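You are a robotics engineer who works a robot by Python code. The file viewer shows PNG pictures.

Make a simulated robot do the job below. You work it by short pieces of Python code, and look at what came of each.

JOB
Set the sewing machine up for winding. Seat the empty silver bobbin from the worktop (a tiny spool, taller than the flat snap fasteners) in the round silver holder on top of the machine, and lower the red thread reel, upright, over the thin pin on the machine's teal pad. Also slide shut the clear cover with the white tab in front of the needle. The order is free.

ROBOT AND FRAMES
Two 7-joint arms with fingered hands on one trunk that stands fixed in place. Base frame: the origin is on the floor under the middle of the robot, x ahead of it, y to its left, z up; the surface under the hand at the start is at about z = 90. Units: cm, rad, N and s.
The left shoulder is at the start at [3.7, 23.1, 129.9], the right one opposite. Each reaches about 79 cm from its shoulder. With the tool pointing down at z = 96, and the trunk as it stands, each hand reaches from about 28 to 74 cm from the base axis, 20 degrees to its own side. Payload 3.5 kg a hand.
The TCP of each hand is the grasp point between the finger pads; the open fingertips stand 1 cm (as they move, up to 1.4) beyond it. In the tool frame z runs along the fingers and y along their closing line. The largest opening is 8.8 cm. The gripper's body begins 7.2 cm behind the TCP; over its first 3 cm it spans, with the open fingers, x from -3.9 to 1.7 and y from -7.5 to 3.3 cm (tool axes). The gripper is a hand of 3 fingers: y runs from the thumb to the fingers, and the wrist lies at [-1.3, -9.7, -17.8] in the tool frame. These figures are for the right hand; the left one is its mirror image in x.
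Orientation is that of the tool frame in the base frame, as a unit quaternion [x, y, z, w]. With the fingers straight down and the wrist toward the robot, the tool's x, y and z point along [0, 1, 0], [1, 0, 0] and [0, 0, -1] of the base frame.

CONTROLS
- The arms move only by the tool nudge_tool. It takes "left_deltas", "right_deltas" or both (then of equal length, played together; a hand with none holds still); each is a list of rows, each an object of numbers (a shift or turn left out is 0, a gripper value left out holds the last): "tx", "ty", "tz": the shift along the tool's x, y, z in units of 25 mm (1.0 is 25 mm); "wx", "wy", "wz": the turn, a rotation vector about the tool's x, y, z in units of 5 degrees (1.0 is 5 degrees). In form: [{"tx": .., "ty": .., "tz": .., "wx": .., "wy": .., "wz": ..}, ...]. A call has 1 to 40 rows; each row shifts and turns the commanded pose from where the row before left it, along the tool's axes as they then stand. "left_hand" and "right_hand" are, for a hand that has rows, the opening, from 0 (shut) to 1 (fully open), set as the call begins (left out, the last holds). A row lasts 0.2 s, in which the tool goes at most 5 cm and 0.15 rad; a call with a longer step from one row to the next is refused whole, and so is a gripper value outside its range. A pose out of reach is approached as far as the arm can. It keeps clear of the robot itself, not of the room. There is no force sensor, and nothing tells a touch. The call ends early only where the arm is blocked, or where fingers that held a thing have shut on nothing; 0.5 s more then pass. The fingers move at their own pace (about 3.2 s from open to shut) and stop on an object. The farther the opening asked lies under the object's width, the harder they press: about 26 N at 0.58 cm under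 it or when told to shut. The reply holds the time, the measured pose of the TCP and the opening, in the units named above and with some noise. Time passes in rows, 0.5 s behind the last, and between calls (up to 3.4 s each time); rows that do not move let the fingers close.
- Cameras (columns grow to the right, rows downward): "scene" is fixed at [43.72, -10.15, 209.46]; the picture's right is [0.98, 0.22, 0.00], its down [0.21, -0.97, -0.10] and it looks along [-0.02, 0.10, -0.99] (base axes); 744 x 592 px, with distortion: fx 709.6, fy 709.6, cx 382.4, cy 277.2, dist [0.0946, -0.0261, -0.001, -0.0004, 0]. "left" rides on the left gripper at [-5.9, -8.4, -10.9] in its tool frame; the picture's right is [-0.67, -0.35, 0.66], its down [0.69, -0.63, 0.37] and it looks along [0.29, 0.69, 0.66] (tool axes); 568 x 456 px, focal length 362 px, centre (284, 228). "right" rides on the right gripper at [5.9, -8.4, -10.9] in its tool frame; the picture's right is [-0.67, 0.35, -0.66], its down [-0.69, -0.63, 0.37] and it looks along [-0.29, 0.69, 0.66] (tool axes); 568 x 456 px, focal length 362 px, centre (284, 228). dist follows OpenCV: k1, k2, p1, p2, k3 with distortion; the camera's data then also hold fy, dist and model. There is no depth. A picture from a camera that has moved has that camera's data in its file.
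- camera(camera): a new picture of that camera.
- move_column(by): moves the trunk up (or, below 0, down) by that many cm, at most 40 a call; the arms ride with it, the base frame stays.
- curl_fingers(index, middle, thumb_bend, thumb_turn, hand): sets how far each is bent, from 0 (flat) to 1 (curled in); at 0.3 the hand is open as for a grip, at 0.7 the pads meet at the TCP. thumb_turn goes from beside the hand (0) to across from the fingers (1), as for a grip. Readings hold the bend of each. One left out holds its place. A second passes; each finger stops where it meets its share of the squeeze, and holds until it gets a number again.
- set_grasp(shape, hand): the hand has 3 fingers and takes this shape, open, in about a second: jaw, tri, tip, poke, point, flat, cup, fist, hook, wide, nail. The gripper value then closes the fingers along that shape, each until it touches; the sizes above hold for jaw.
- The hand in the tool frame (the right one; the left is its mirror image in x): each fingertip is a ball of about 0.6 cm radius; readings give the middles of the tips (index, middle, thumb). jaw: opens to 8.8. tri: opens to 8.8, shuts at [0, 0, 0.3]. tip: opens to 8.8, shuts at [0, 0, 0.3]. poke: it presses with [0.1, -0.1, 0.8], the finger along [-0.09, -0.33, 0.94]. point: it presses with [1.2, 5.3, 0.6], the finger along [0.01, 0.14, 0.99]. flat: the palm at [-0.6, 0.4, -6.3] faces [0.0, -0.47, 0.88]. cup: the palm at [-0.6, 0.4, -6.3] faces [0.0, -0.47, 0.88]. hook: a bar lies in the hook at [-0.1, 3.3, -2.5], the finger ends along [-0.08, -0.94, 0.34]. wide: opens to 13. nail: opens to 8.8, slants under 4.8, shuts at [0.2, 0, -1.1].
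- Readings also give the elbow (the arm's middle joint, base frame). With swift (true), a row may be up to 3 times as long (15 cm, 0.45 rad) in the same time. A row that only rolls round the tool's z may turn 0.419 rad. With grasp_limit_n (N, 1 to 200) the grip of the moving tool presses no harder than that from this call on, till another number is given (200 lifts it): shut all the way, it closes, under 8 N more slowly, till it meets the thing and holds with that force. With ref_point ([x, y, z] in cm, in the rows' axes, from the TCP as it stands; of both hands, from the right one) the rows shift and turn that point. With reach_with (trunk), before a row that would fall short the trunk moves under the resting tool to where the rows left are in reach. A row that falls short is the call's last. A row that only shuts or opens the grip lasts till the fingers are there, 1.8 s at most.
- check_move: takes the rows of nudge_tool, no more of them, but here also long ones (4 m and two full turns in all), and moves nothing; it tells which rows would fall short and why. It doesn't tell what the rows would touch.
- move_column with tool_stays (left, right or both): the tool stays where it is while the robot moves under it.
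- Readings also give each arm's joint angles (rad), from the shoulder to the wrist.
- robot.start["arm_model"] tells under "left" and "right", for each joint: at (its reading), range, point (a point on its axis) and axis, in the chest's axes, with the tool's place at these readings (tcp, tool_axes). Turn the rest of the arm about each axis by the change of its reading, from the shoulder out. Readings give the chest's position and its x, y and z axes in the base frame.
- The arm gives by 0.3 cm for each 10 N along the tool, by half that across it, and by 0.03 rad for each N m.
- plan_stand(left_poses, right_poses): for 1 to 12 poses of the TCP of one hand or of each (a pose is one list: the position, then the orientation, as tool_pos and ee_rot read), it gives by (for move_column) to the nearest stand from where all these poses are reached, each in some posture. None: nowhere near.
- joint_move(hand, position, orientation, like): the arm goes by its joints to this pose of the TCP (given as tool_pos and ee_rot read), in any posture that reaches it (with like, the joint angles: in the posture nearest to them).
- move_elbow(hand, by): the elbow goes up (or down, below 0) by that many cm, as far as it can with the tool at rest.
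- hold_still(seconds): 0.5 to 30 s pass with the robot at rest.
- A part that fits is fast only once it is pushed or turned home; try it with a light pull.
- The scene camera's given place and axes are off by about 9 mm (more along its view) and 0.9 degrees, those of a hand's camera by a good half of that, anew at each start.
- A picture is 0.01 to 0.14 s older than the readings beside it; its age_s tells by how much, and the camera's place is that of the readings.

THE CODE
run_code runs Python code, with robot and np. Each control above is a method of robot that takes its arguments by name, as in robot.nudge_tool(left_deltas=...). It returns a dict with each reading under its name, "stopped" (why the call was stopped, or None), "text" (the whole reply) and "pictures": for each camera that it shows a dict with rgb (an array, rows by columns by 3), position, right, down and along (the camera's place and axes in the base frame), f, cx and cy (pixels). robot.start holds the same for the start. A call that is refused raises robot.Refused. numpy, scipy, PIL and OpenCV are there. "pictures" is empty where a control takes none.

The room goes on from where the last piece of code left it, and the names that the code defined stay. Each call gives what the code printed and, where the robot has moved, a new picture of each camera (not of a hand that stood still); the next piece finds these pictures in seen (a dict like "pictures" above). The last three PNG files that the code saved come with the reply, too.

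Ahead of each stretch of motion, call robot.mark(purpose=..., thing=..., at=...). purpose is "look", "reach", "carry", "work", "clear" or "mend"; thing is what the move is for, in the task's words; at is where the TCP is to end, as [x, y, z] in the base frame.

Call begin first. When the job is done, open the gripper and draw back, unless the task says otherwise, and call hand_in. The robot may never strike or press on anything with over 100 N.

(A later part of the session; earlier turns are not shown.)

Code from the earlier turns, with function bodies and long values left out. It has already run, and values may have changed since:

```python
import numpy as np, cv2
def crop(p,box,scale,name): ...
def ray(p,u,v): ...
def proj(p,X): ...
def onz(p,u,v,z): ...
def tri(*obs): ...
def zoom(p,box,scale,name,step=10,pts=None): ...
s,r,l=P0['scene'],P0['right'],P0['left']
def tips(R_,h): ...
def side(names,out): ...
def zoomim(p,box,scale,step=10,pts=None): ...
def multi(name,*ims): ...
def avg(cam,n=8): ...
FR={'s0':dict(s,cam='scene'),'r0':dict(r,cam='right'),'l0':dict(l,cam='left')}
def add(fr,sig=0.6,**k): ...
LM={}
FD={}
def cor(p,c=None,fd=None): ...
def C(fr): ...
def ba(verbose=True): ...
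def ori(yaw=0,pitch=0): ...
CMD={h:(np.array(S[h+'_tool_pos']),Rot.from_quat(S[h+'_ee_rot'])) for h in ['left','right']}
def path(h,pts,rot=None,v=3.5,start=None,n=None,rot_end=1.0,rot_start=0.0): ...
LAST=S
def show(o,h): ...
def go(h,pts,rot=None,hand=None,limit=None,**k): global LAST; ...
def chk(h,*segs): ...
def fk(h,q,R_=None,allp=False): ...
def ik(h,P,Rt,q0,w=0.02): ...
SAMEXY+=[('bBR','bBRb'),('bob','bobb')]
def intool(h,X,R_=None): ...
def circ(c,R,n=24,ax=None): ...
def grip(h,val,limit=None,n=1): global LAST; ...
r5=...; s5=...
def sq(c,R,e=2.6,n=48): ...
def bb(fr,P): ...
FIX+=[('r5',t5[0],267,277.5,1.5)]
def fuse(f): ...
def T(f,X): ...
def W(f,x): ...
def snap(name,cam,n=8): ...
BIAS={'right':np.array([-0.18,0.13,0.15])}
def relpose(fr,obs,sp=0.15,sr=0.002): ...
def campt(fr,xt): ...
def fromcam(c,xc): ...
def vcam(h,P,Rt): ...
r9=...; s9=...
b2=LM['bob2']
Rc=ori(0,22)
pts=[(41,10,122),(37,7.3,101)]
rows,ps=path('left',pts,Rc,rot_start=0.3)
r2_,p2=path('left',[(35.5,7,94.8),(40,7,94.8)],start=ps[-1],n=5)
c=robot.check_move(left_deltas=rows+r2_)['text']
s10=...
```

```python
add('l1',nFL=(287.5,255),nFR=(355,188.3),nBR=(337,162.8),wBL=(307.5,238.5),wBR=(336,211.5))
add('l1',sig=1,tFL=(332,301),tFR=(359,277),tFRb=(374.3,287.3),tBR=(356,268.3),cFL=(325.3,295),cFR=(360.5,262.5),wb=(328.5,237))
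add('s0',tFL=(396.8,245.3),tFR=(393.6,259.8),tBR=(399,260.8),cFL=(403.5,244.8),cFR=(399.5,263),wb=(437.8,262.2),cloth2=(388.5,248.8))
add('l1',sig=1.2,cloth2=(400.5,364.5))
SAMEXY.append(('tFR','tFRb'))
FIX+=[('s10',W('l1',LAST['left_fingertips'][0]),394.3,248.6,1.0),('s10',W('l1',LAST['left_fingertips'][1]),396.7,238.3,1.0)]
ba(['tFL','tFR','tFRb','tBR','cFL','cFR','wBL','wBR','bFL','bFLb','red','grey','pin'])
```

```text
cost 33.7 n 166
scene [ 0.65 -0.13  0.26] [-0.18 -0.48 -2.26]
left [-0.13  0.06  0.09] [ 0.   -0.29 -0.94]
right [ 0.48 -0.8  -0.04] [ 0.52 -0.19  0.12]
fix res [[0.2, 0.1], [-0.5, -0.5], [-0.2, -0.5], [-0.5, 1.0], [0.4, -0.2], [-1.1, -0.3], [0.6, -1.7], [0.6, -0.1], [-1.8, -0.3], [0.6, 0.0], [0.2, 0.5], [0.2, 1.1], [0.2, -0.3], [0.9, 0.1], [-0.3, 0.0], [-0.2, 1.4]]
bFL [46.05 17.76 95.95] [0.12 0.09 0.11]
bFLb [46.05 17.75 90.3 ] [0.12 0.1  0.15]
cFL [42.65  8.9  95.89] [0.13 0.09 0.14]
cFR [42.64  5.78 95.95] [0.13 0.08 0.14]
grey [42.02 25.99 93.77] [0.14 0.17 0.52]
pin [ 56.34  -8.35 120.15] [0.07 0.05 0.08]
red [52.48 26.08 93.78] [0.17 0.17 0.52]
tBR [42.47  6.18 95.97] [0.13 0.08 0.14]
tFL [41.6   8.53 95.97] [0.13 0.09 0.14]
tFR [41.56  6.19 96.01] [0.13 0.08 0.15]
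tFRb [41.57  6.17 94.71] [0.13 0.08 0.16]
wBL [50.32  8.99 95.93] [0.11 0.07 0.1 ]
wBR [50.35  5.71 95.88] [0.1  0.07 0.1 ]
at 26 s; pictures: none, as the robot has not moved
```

```python
BIAS['left']=np.array([-0.22,0.22,0.12])
o=go('left',[np.array([35.7,7.17,96.5])-BIAS['left'],np.array([35.7,7.17,93.85])-BIAS['left']],Rc,n=5)
print(tips(LAST,'left'))
if o['stopped'] is None and abs(o['left_tool_pos'][2]-93.85)<0.35:
    robot.mark(purpose='work',thing='clear cover with the white tab',at=[39.8,7.17,93.85])
    o=go('left',[np.array([39.8,7.17,93.85])-BIAS['left']],Rc,n=9)
l2=snap('l2','left'); s11=snap('s11','scene'); tl2=tips(LAST,'left'); print(tl2)
zoom(l2,(200,110,380,290),5.5,'a.png',pts=[proj(C('l2'),x) for x in [LM['wBL'],LM['wBR'],LM['nFL'],LM['nFR']]+[LM[n]+[3.45,0,0] for n in ['tFR','tFRb','tBR']]])
multi('b.png',zoomim(s11,(385,230,460,290),10),zoomim(s10,(385,230,460,290),10))
```

```text
t 27.7 stopped None
  tool_pos [35.69, 7.02, 93.88]
  ee_rot [0.693, 0.695, 0.134, 0.134]
  finger_gap 8.79
  bend [0.3, 0.3, 0.3, 0.97]
  fingertips [[-0.54, 4.92, 0.21], [0.92, 4.96, 0.32], [0.06, -5.05, 0.08]]
  joint angles [0.923, 0.637, -1.625, 2.253, 0.606, -2.222, 2.615]
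  elbow [26.38, 36.02, 111.95]
  cmd [35.92  6.95 93.73] err [-0.23  0.07  0.15] rot err deg [-0.031  0.143  0.159] chest [-1.74, -0.03, 126.98]
[[40.336  6.494 95.517]
 [40.41   7.954 95.429]
 [31.033  7.066 91.926]]
t 29.7 stopped None
  tool_pos [39.76, 7.08, 93.88]
  ee_rot [0.693, 0.695, 0.134, 0.134]
  finger_gap 8.71
  bend [0.31, 0.31, 0.3, 0.97]
  fingertips [[-0.47, 4.81, 0.26], [0.87, 4.91, 0.32], [0.06, -5.05, 0.08]]
  joint angles [1.023, 0.656, -1.63, 2.154, 0.597, -2.037, 2.553]
  elbow [28.18, 35.83, 114.94]
  cmd [40.02  6.95 93.73] err [-0.26  0.13  0.15] rot err deg [-0.031  0.143  0.159] chest [-1.84, -0.13, 126.76]
[[44.322  6.624 95.43 ]
 [44.434  7.964 95.41 ]
 [35.103  7.126 91.926]]
at 30 s; pictures: scene, left, a.png, b.png
```

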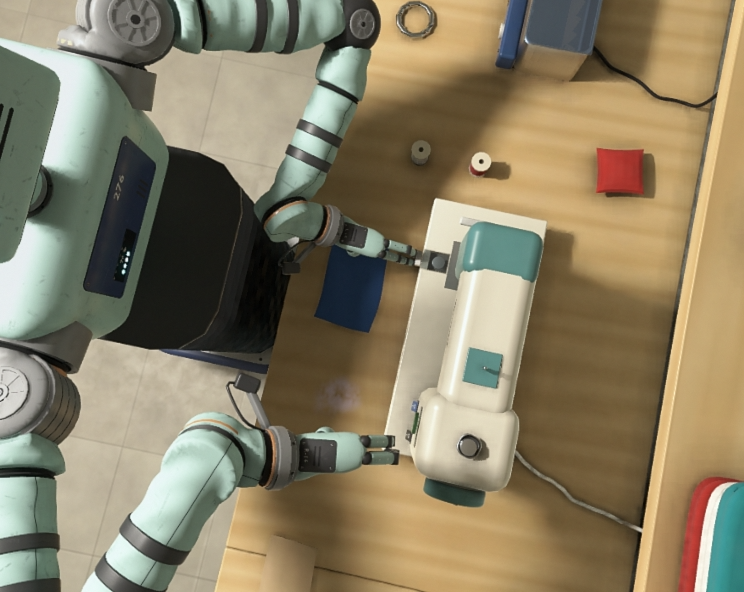

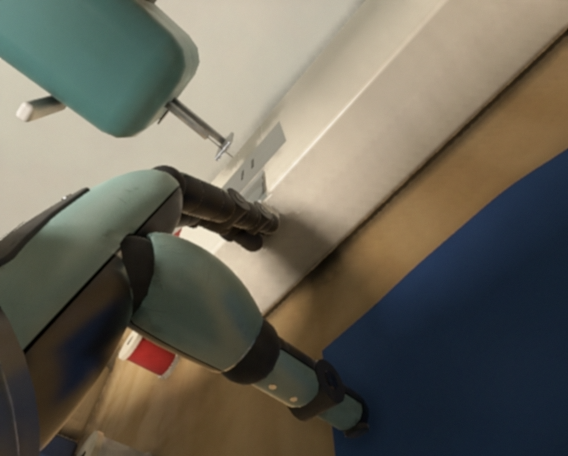

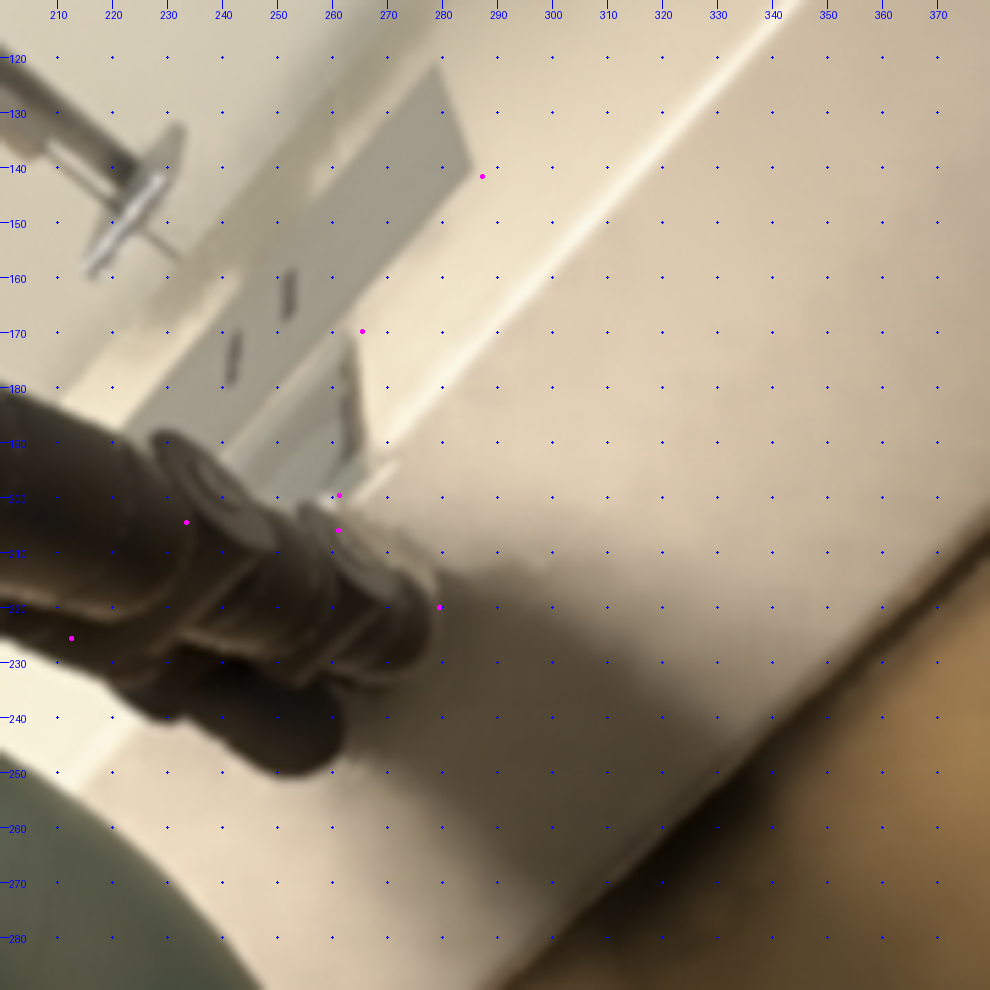

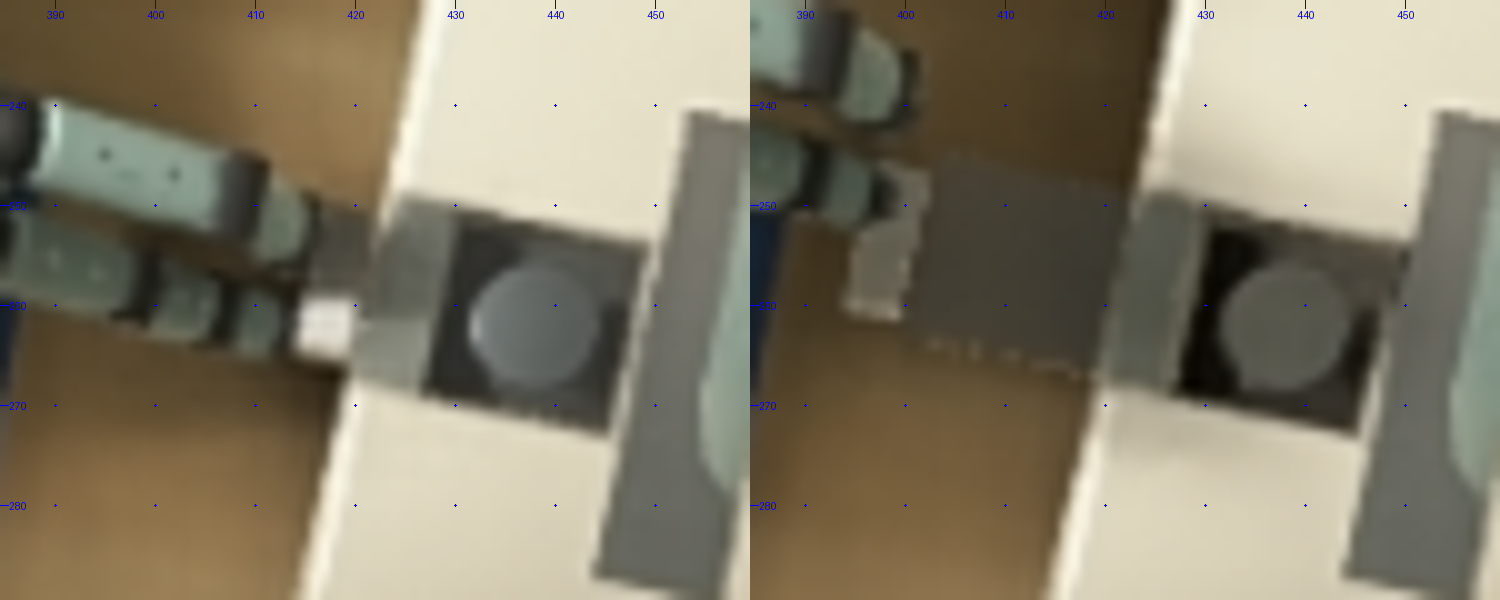

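```python
o=go('left',[CMD['left'][0]+[0.2,0,0]],Rc,n=1)
l3=snap('l3','left'); s12=snap('s12','scene'); print(tips(LAST,'left'))
multi('a.png',zoomim(s11,(405,240,455,280),15),zoomim(s12,(405,240,455,280),15))
multi('b.png',zoomim(l2,(230,130,300,230),9),zoomim(l3,(230,130,300,230),9))
zoom(l2,(105,320,190,390),11,'c.png',pts=[proj(C('l2'),x) for x in [LM['red'],[LM['red'][0],LM['red'][1],90.2]]])
```

```text
t 30.4 stopped None
  tool_pos [39.86, 7.06, 93.89]
  ee_rot [0.693, 0.695, 0.134, 0.134]
  finger_gap 8.49
  bend [0.32, 0.32, 0.3, 0.97]
  fingertips [[-0.47, 4.81, 0.26], [0.91, 4.79, 0.19], [0.06, -5.05, 0.08]]
  joint angles [1.025, 0.654, -1.63, 2.149, 0.593, -2.03, 2.552]
  elbow [28.18, 35.83, 114.94]
  cmd [40.22  6.95 93.73] err [-0.36  0.11  0.16] rot err deg [-0.031  0.143  0.159] chest [-1.94, -0.11, 126.97]
[[44.422  6.604 95.44 ]
 [44.374  7.983 95.496]
 [35.203  7.106 91.936]]
at 30 s; pictures: scene, a.png, b.png, c.png
```

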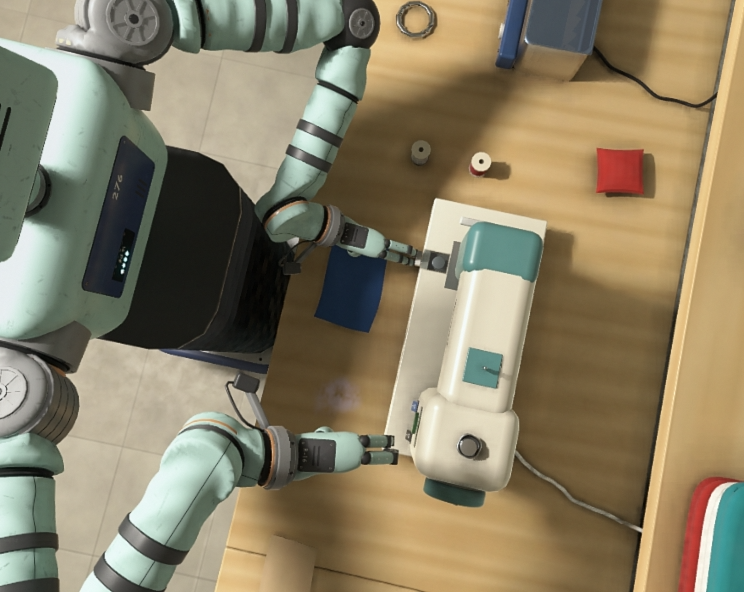

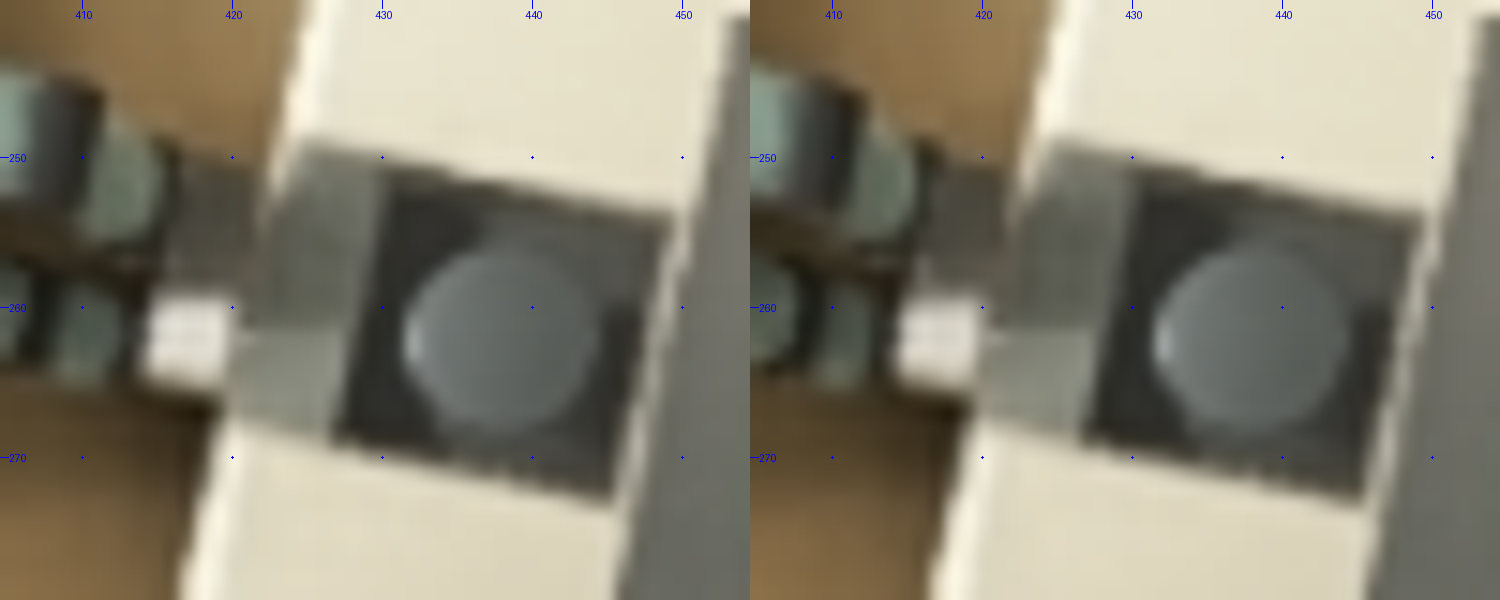

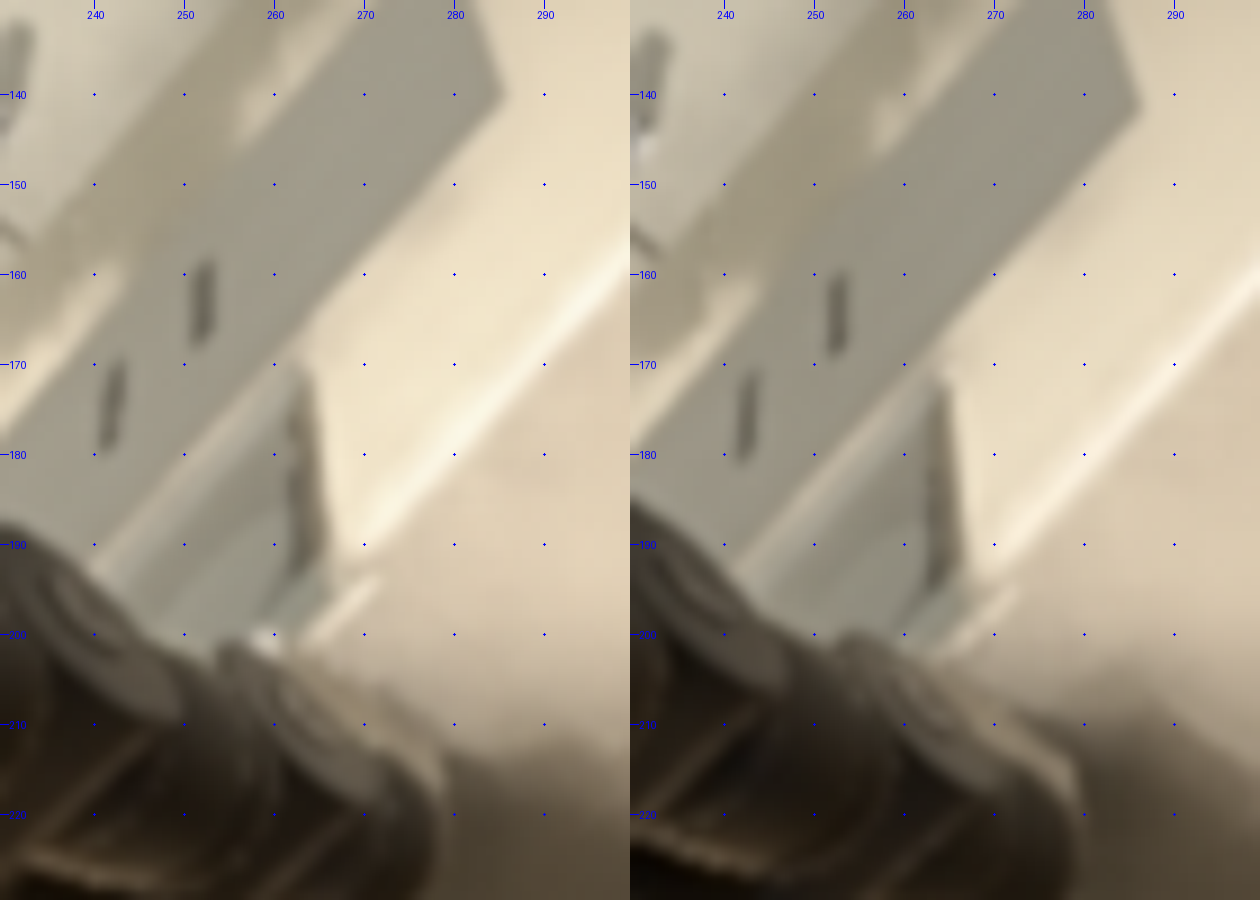

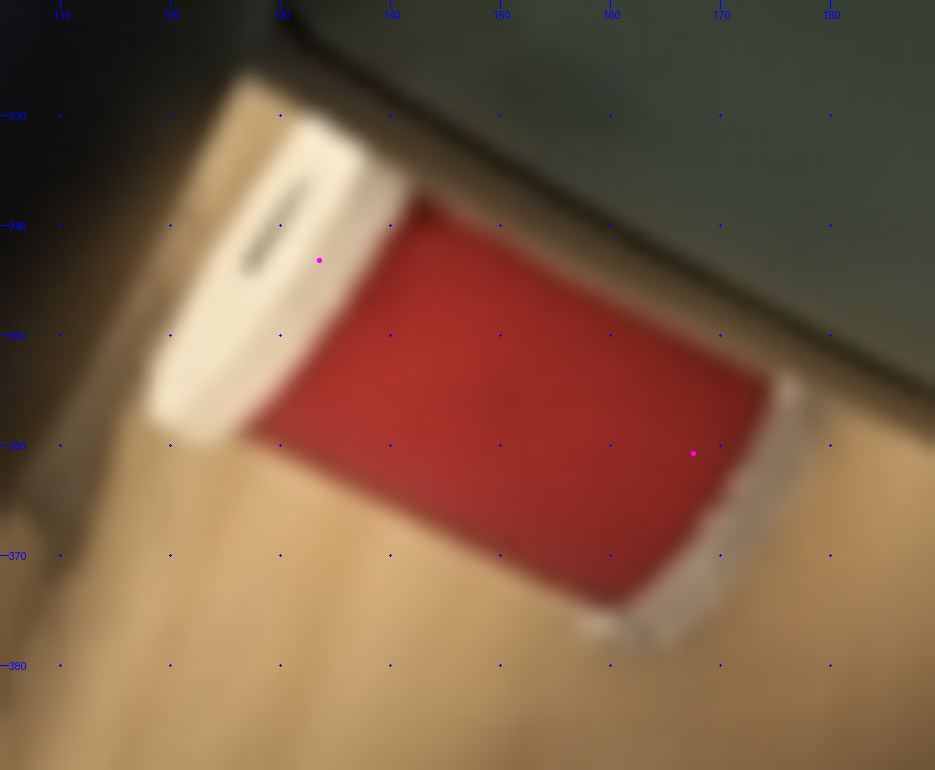

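```python
add('l2',nFR=(285.8,140.2),nBR=(279,120),wBR=(263.7,169.5)); add('l2',sig=1,red=(129.5,340))
ba(['red','grey','pin','bFLb'])
Rl=ori(20)
pts=[(39,7.4,96.3),(41,15,101),(50.3,25,100)]
rows,ps=path('left',pts,Rl,rot_start=0.12); c=robot.check_move(left_deltas=rows)['text']; print(len(rows),c)
if c.startswith('every'):
    robot.mark(purpose='reach',thing='red thread reel',at=[52.55,25.8,93.3])
    o=go('left',pts,Rl,hand=0.56,rot_start=0.12,v=3)
    l4=snap('l4','left'); s13=snap('s13','scene')
    u,v=proj(C('l4'),LM['red']).astype(int)
    zoom(l4,(240,220,420,400),5.5,'a.png',pts=[proj(C('l4'),x) for x in [LM['red']]+list(circ(LM['red'],1.6))+[W('l4',t) for t in LAST['left_fingertips']]])
    multi('b.png',zoomim(s13,(430,115,510,195),9,pts=[proj(C('s13'),W('l4',t)) for t in LAST['left_fingertips']]),zoomim(s13,(405,235,455,285),14))
```

```text
cost 35.5 n 174
scene [ 0.65 -0.14  0.27] [-0.17 -0.48 -2.25]
left [-0.11  0.05  0.1 ] [ 0.01 -0.28 -0.91]
right [ 0.48 -0.79 -0.01] [ 0.52 -0.2   0.1 ]
fix res [[0.2, 0.1], [-0.6, -0.5], [-0.4, -0.6], [-0.7, 1.0], [0.4, -0.2], [-1.2, -0.3], [0.5, -1.6], [0.6, -0.0], [-1.8, -0.3], [0.7, -0.0], [0.2, 0.6], [0.2, 1.2], [0.1, -0.3], [0.9, 0.1], [-0.2, 0.1], [-0.2, 1.5]]
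bFLb [46.06 17.74 90.35] [0.12 0.09 0.14]
grey [42.   25.88 94.19] [0.13 0.11 0.17]
pin [ 56.33  -8.34 120.16] [0.07 0.05 0.08]
red [52.42 25.95 94.19] [0.13 0.11 0.14]
11 every row is in reach
left fingertips at the last pose, as now bent (base frame): [[54.8, 26.3, 99.8], [54.3, 27.6, 99.8], [45.4, 23.4, 100.0]]
t 33.6 stopped None
  tool_pos [50.1, 25.19, 100.27]
  ee_rot [0.573, 0.82, -0.002, 0.001]
  finger_gap 4.82
  bend [0.48, 0.48, 0.5, 1.0]
  fingertips [[-0.47, 2.95, 0.31], [0.9, 3.0, 0.3], [-0.05, -3.12, 0.2]]
  joint angles [1.131, 1.136, -1.288, 1.948, 1.187, -1.541, 2.03]
  elbow [24.37, 45.83, 125.02]
  cmd [ 50.3  25.  100. ] err [-0.2   0.19  0.27] rot err deg [-0.253  0.038  0.11 ] chest [-1.73, -0.03, 126.97]
at 34 s; pictures: scene, left, a.png, b.png
```

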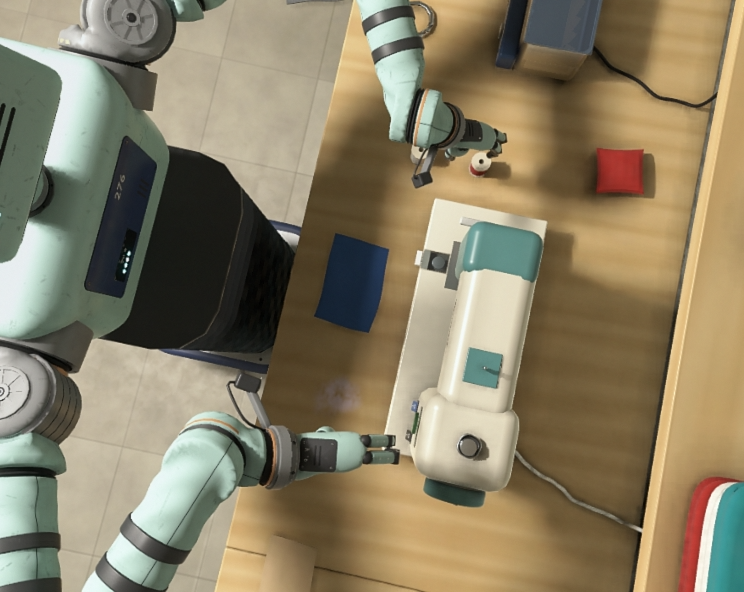

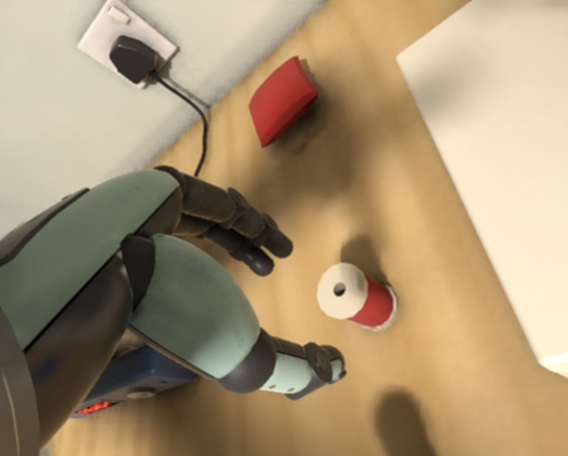

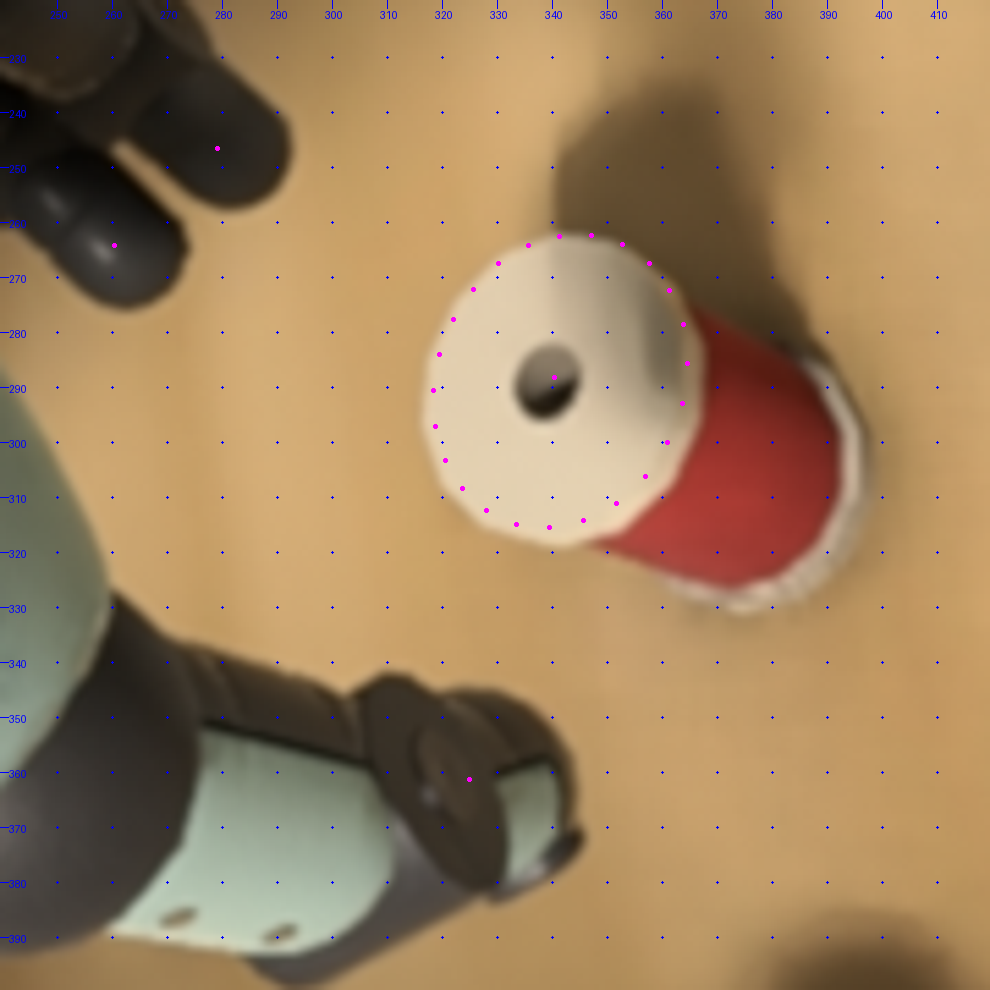

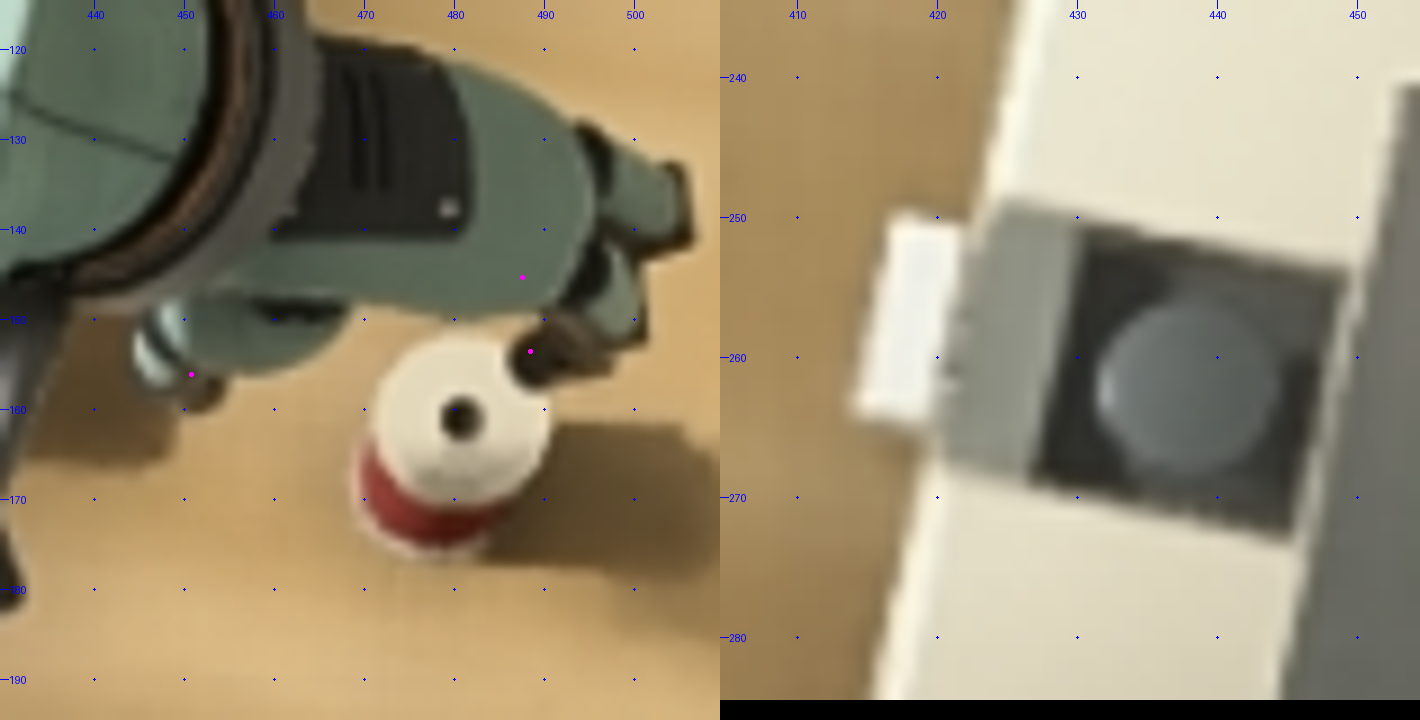

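```python
ft=LAST['left_fingertips']
add('l4',red=(339.2,289)); add('l4',sig=1.5,bBL=(396,58))
FIX+=[('l4',W('l4',ft[0]),280.8,245.8,1.5),('l4',W('l4',ft[1]),262,264.2,1.5),('l4',W('l4',ft[2]),326.5,362,3),('s13',W('l4',ft[0]),489,154.5,0.8),('s13',W('l4',ft[2]),450.8,156.7,0.8)]
ba(['red','grey','pin','bFLb'])
tg=LM['red']-Rl.apply([0.24,-0.02,0]); tg[2]=LM['red'][2]-1.0; print(tg)
BIAS['left']=np.array([-0.2,0.15,0.17]); g=tg-BIAS['left']
o=go('left',[g+[-0.05,0,3.2],g],Rl,n=8)
l5=snap('l5','left'); print(T('l5',LM['red']))
zoom(l5,(210,220,390,400),5.5,'a.png',pts=[proj(C('l5'),x) for x in [LM['red']]+list(circ(LM['red'],1.63))+[W('l5',t) for t in LAST['left_fingertips']]])
```

```text
cost 37.4 n 188
scene [ 0.72 -0.18  0.23] [-0.12 -0.37 -2.34]
left [-0.15  0.04  0.11] [-0.03 -0.29 -0.97]
right [ 0.49 -0.82 -0.  ] [ 0.53 -0.2   0.09]
fix res [[0.2, 0.2], [-0.6, -0.4], [0.5, -0.6], [0.2, 0.9], [0.4, -0.1], [-1.2, -0.1], [0.7, -1.5], [0.6, 0.1], [-1.8, -0.3], [0.7, -0.1], [0.2, 0.7], [0.2, 1.3], [0.1, -0.2], [0.9, 0.1], [-0.1, 0.3], [-0.0, 1.7], [-0.9, 0.6], [-0.7, -0.2], [-0.8, -1.4], [-0.3, -0.5], [0.2, -0.2]]
bFLb [46.02 17.79 90.37] [0.08 0.08 0.14]
grey [41.95 25.92 94.24] [0.09 0.09 0.16]
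pin [ 56.33  -8.33 120.17] [0.07 0.05 0.08]
red [52.38 26.02 94.25] [0.08 0.08 0.13]
[52.482 25.797 93.249]
t 35.5 stopped None
  tool_pos [52.46, 25.85, 93.07]
  ee_rot [0.573, 0.82, -0.002, 0.001]
  finger_gap 4.82
  bend [0.48, 0.48, 0.5, 1.0]
  fingertips [[-0.47, 2.95, 0.31], [0.9, 3.0, 0.3], [-0.05, -3.12, 0.2]]
  joint angles [1.04, 1.016, -1.335, 1.73, 1.005, -1.363, 1.953]
  elbow [25.06, 43.91, 121.1]
  cmd [52.682 25.647 93.079] err [-0.222  0.203 -0.009] rot err deg [-0.253  0.038  0.11 ] chest [-1.68, -0.05, 127.01]
[ 0.294 -0.051 -1.11 ]
at 36 s; pictures: scene, left, a.png
```

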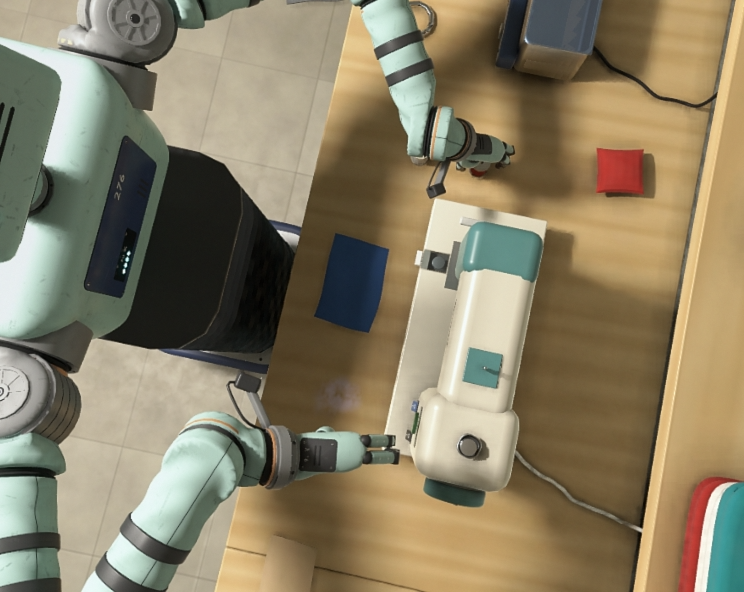

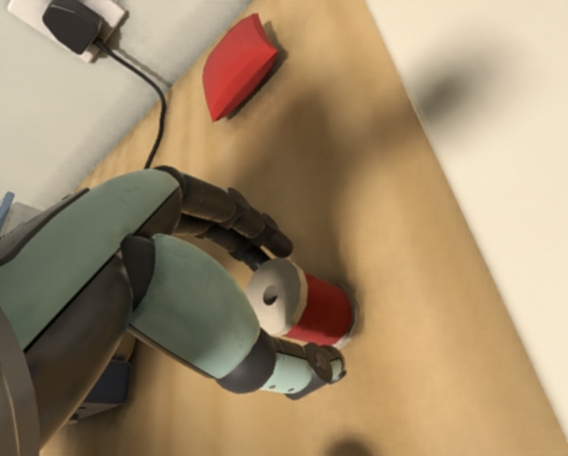

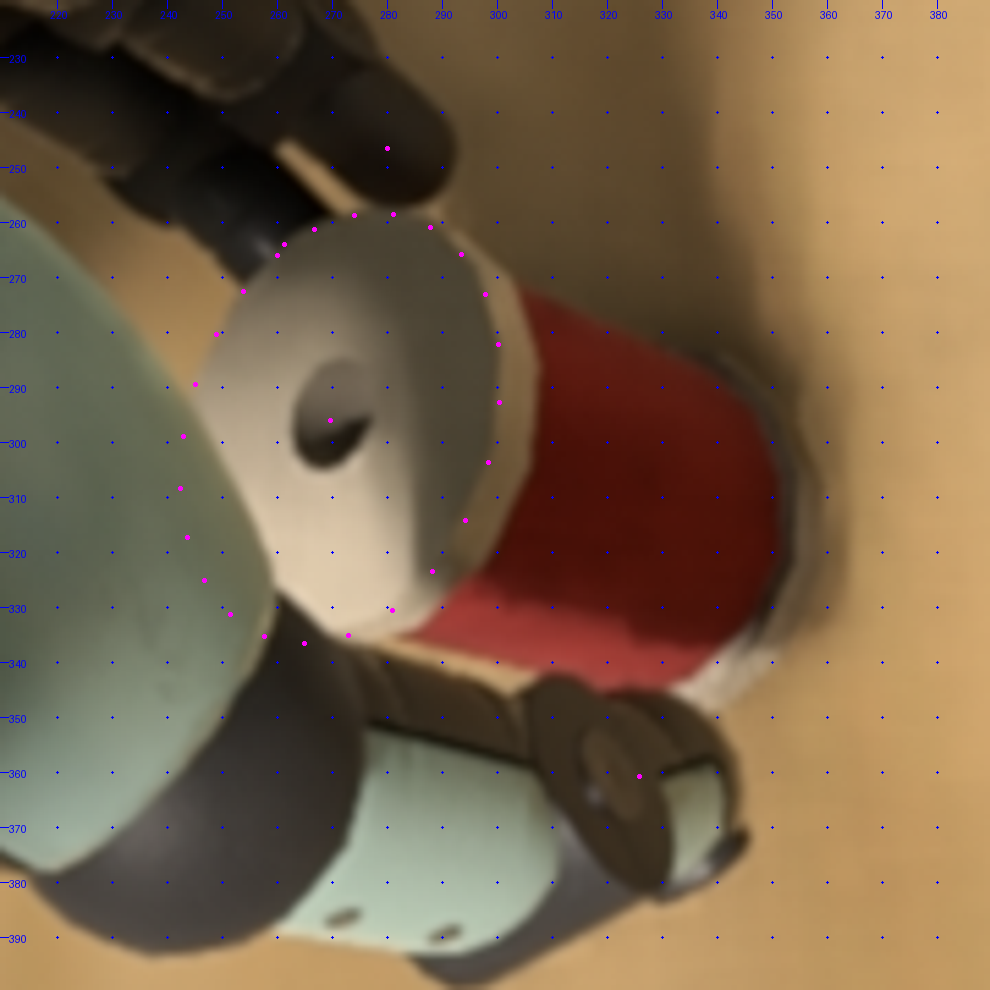

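```python
add('l5',red=(270,294.7))
grip('left',0,10,n=2)
l6=snap('l6','left'); s14=snap('s14','scene')
ba(['red'])
zoom(l6,(210,220,390,400),5.5,'a.png',pts=[proj(C('l6'),x) for x in [LM['red']]+list(circ(LM['red'],1.63))+list(circ(LM['red']-[0,0,4.05],1.63))+[W('l6',t) for t in LAST['left_fingertips']]])
multi('b.png',zoomim(s14,(455,140,505,190),14),zoomim(s13,(455,140,505,190),14))
```

```text
t 37.6 stopped None
  tool_pos [52.46, 25.83, 93.1]
  ee_rot [0.573, 0.82, -0.002, 0.001]
  finger_gap 2.09
  bend [0.62, 0.61, 0.59, 1.0]
  fingertips [[-0.52, 1.51, 0.33], [1.08, 1.51, 0.29], [-0.06, -1.97, 0.29]]
  joint angles [1.04, 1.016, -1.335, 1.731, 1.005, -1.363, 1.953]
  elbow [25.06, 43.91, 121.1]
  cmd [52.682 25.647 93.079] err [-0.222  0.183  0.021] rot err deg [-0.253  0.038  0.11 ] chest [-1.69, -0.05, 127.01]
cost 37.7 n 190
scene [ 0.71 -0.17  0.24] [-0.14 -0.38 -2.33]
left [-0.12  0.05  0.11] [-0.03 -0.28 -0.97]
right [ 0.48 -0.81  0.01] [ 0.53 -0.2   0.09]
fix res [[0.1, 0.2], [-0.6, -0.4], [0.5, -0.6], [0.2, 0.9], [0.4, -0.1], [-1.2, -0.2], [0.7, -1.5], [0.6, 0.1], [-1.8, -0.3], [0.7, -0.1], [0.2, 0.7], [0.2, 1.2], [0.1, -0.2], [0.9, 0.1], [-0.1, 0.3], [-0.1, 1.7], [-0.9, 0.6], [-0.7, -0.3], [-0.7, -1.4], [-0.4, -0.5], [0.1, -0.3]]
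red [52.41 26.01 94.24] [0.07 0.08 0.11]
at 38 s; pictures: scene, left, a.png, b.png
```

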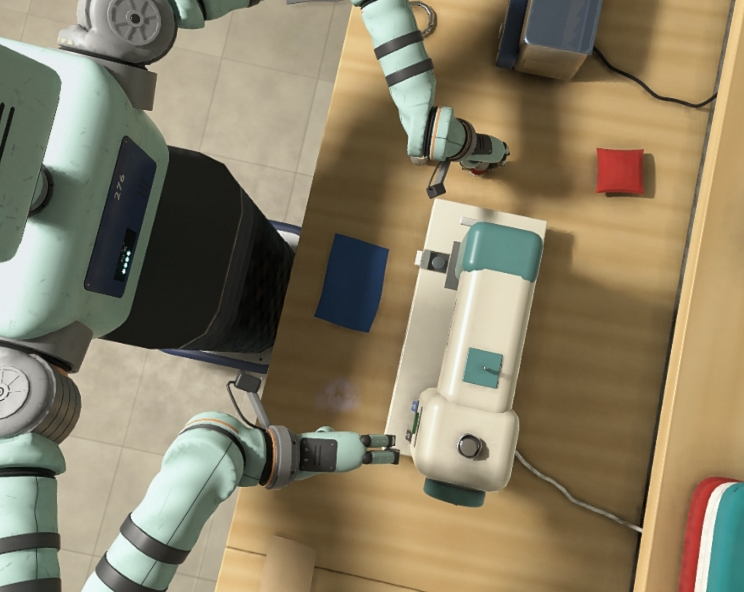

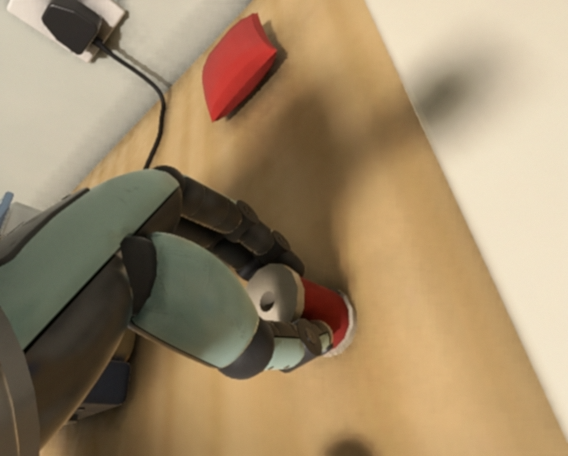

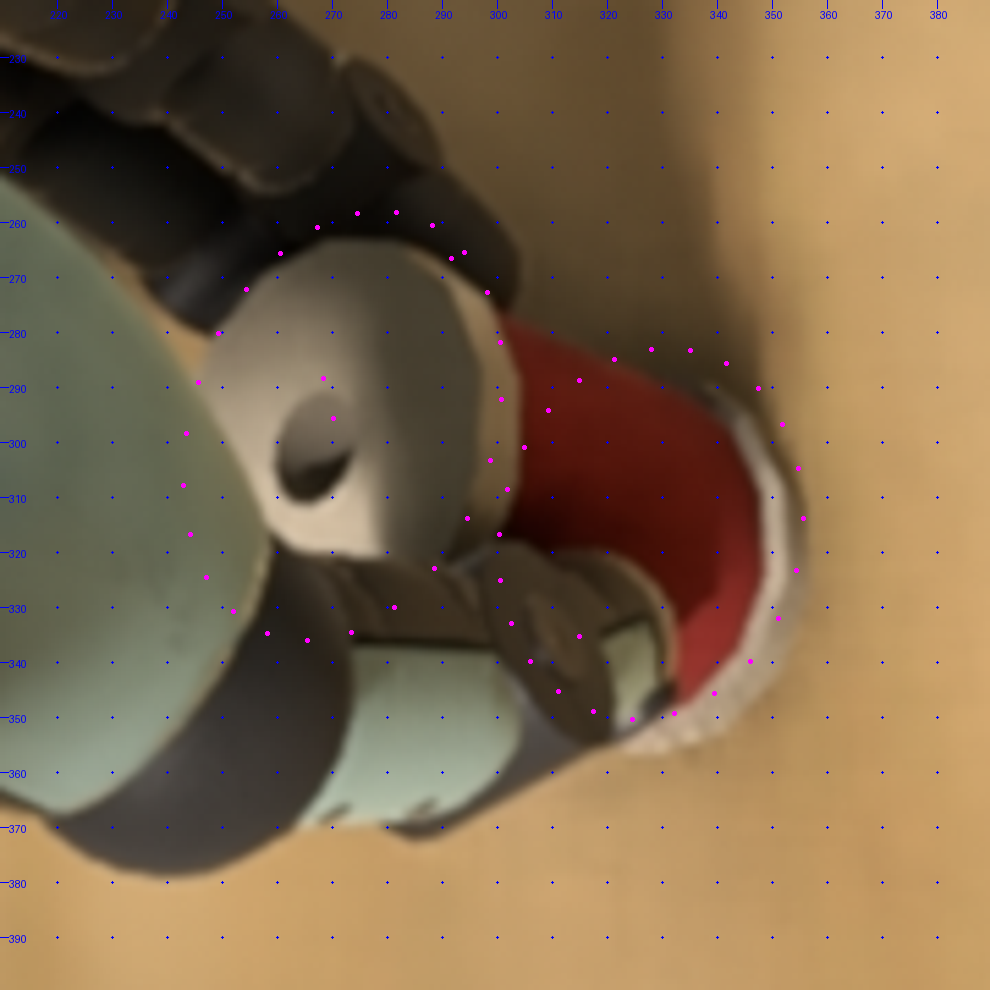

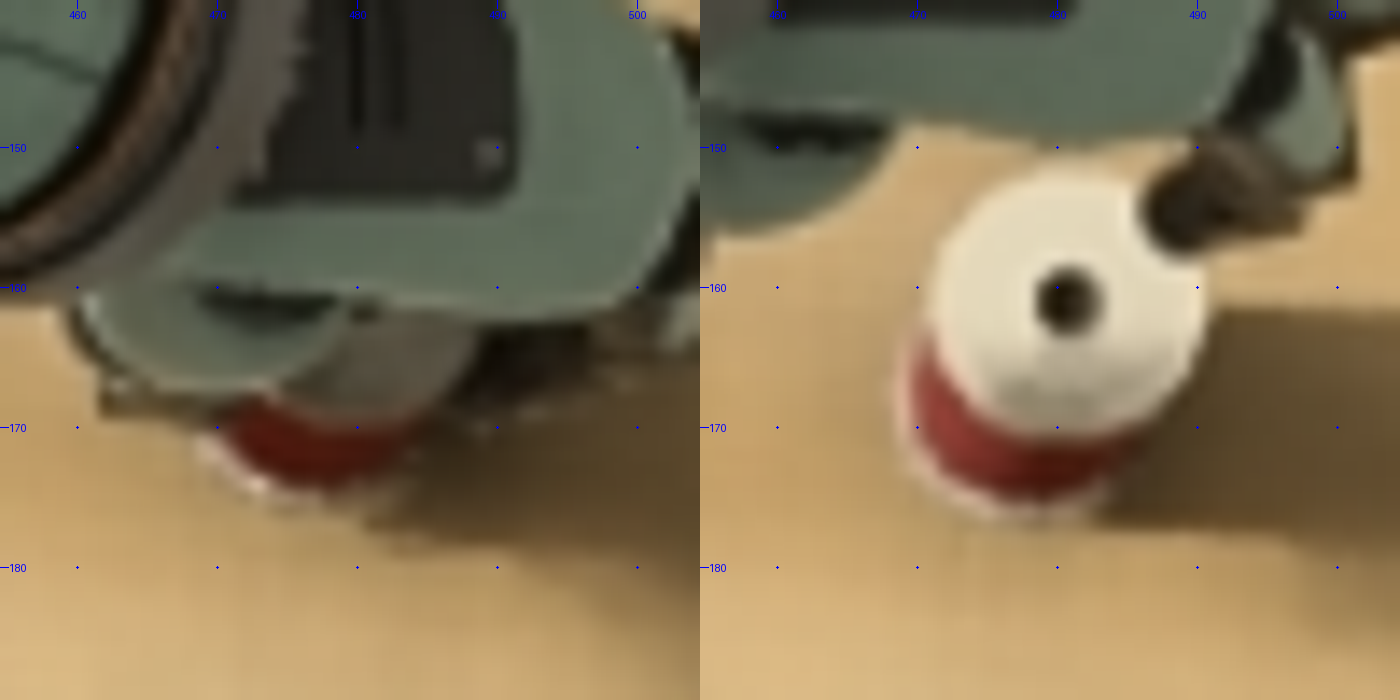

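```python
FD['l6']=FD['l5']; X=onz(C('l5'),266.7,301,LM['red'][2]); print(X)
RH=T('l5',X-(C('l5')['position']-cor(FR['l5'])['position'])); print(RH); FD.pop('l6')
tg=LM['pin']-Rl.apply(RH); tg[2]=126.7; g=tg-np.array([-0.2,0.2,0.1])
pts=[(52.6,25.6,98),(52,23.5,117),(53.5,11,127),g]
rows,ps=path('left',pts,Rl); r2_,_=path('left',[g-[0,0,6.6]],start=ps[-1],n=3); c=robot.check_move(left_deltas=rows+r2_)['text']; print(len(rows),c)
if c.startswith('every'):
    robot.mark(purpose='carry',thing='red thread reel',at=[round(float(tg[0]),2),round(float(tg[1]),2),120.3])
    o=go('left',pts,Rl)
    l7=snap('l7','left'); s15=snap('s15','scene'); r10=snap('r10','right')
    top=W('l7',RH); print(top)
    mk=lambda top:[top]+list(circ(top,1.63))+list(circ(top-[0,0,4.15],1.63))+[LM[n] for n in ['pin','pinb','pFL','pFR','pBL','pBR']]
    zoom(l7,(230,240,450,400),5.5,'a.png',pts=[proj(C('l7'),x) for x in mk(top)])
    zoom(r10,(70,30,240,210),5.5,'b.png',pts=[proj(C('r10'),x) for x in mk(top)])
    zoom(s15,(450,330,530,400),12,'c.png',pts=[proj(C('s15'),x) for x in mk(top)])
```

```text
[52.206 26.216 94.241]
[ 0.532 -0.137 -1.103]
26 every row is in reach
left fingertips at the last pose, as now bent (base frame): [[58.2, -8.9, 119.7], [57.7, -7.4, 119.7], [54.7, -9.6, 119.7]]
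t 44.1 stopped None
  tool_pos [56.55, -8.93, 126.6]
  ee_rot [0.573, 0.82, 0.001, 0.001]
  finger_gap 2.22
  bend [0.63, 0.61, 0.58, 1.0]
  fingertips [[-0.52, 1.51, 0.33], [0.92, 1.57, 0.27], [-0.04, -1.98, 0.17]]
  joint angles [2.014, 0.138, -1.297, 0.747, 1.878, -1.963, 1.979]
  elbow [30.52, 11.81, 138.99]
  cmd [ 56.842  -8.987 126.6  ] err [-0.292  0.057 -0.   ] rot err deg [ 0.028 -0.16   0.11 ] chest [-1.63, -0.2, 126.81]
[ 56.271  -8.558 127.766]
at 44 s; pictures: scene, left, a.png, b.png, c.png
```

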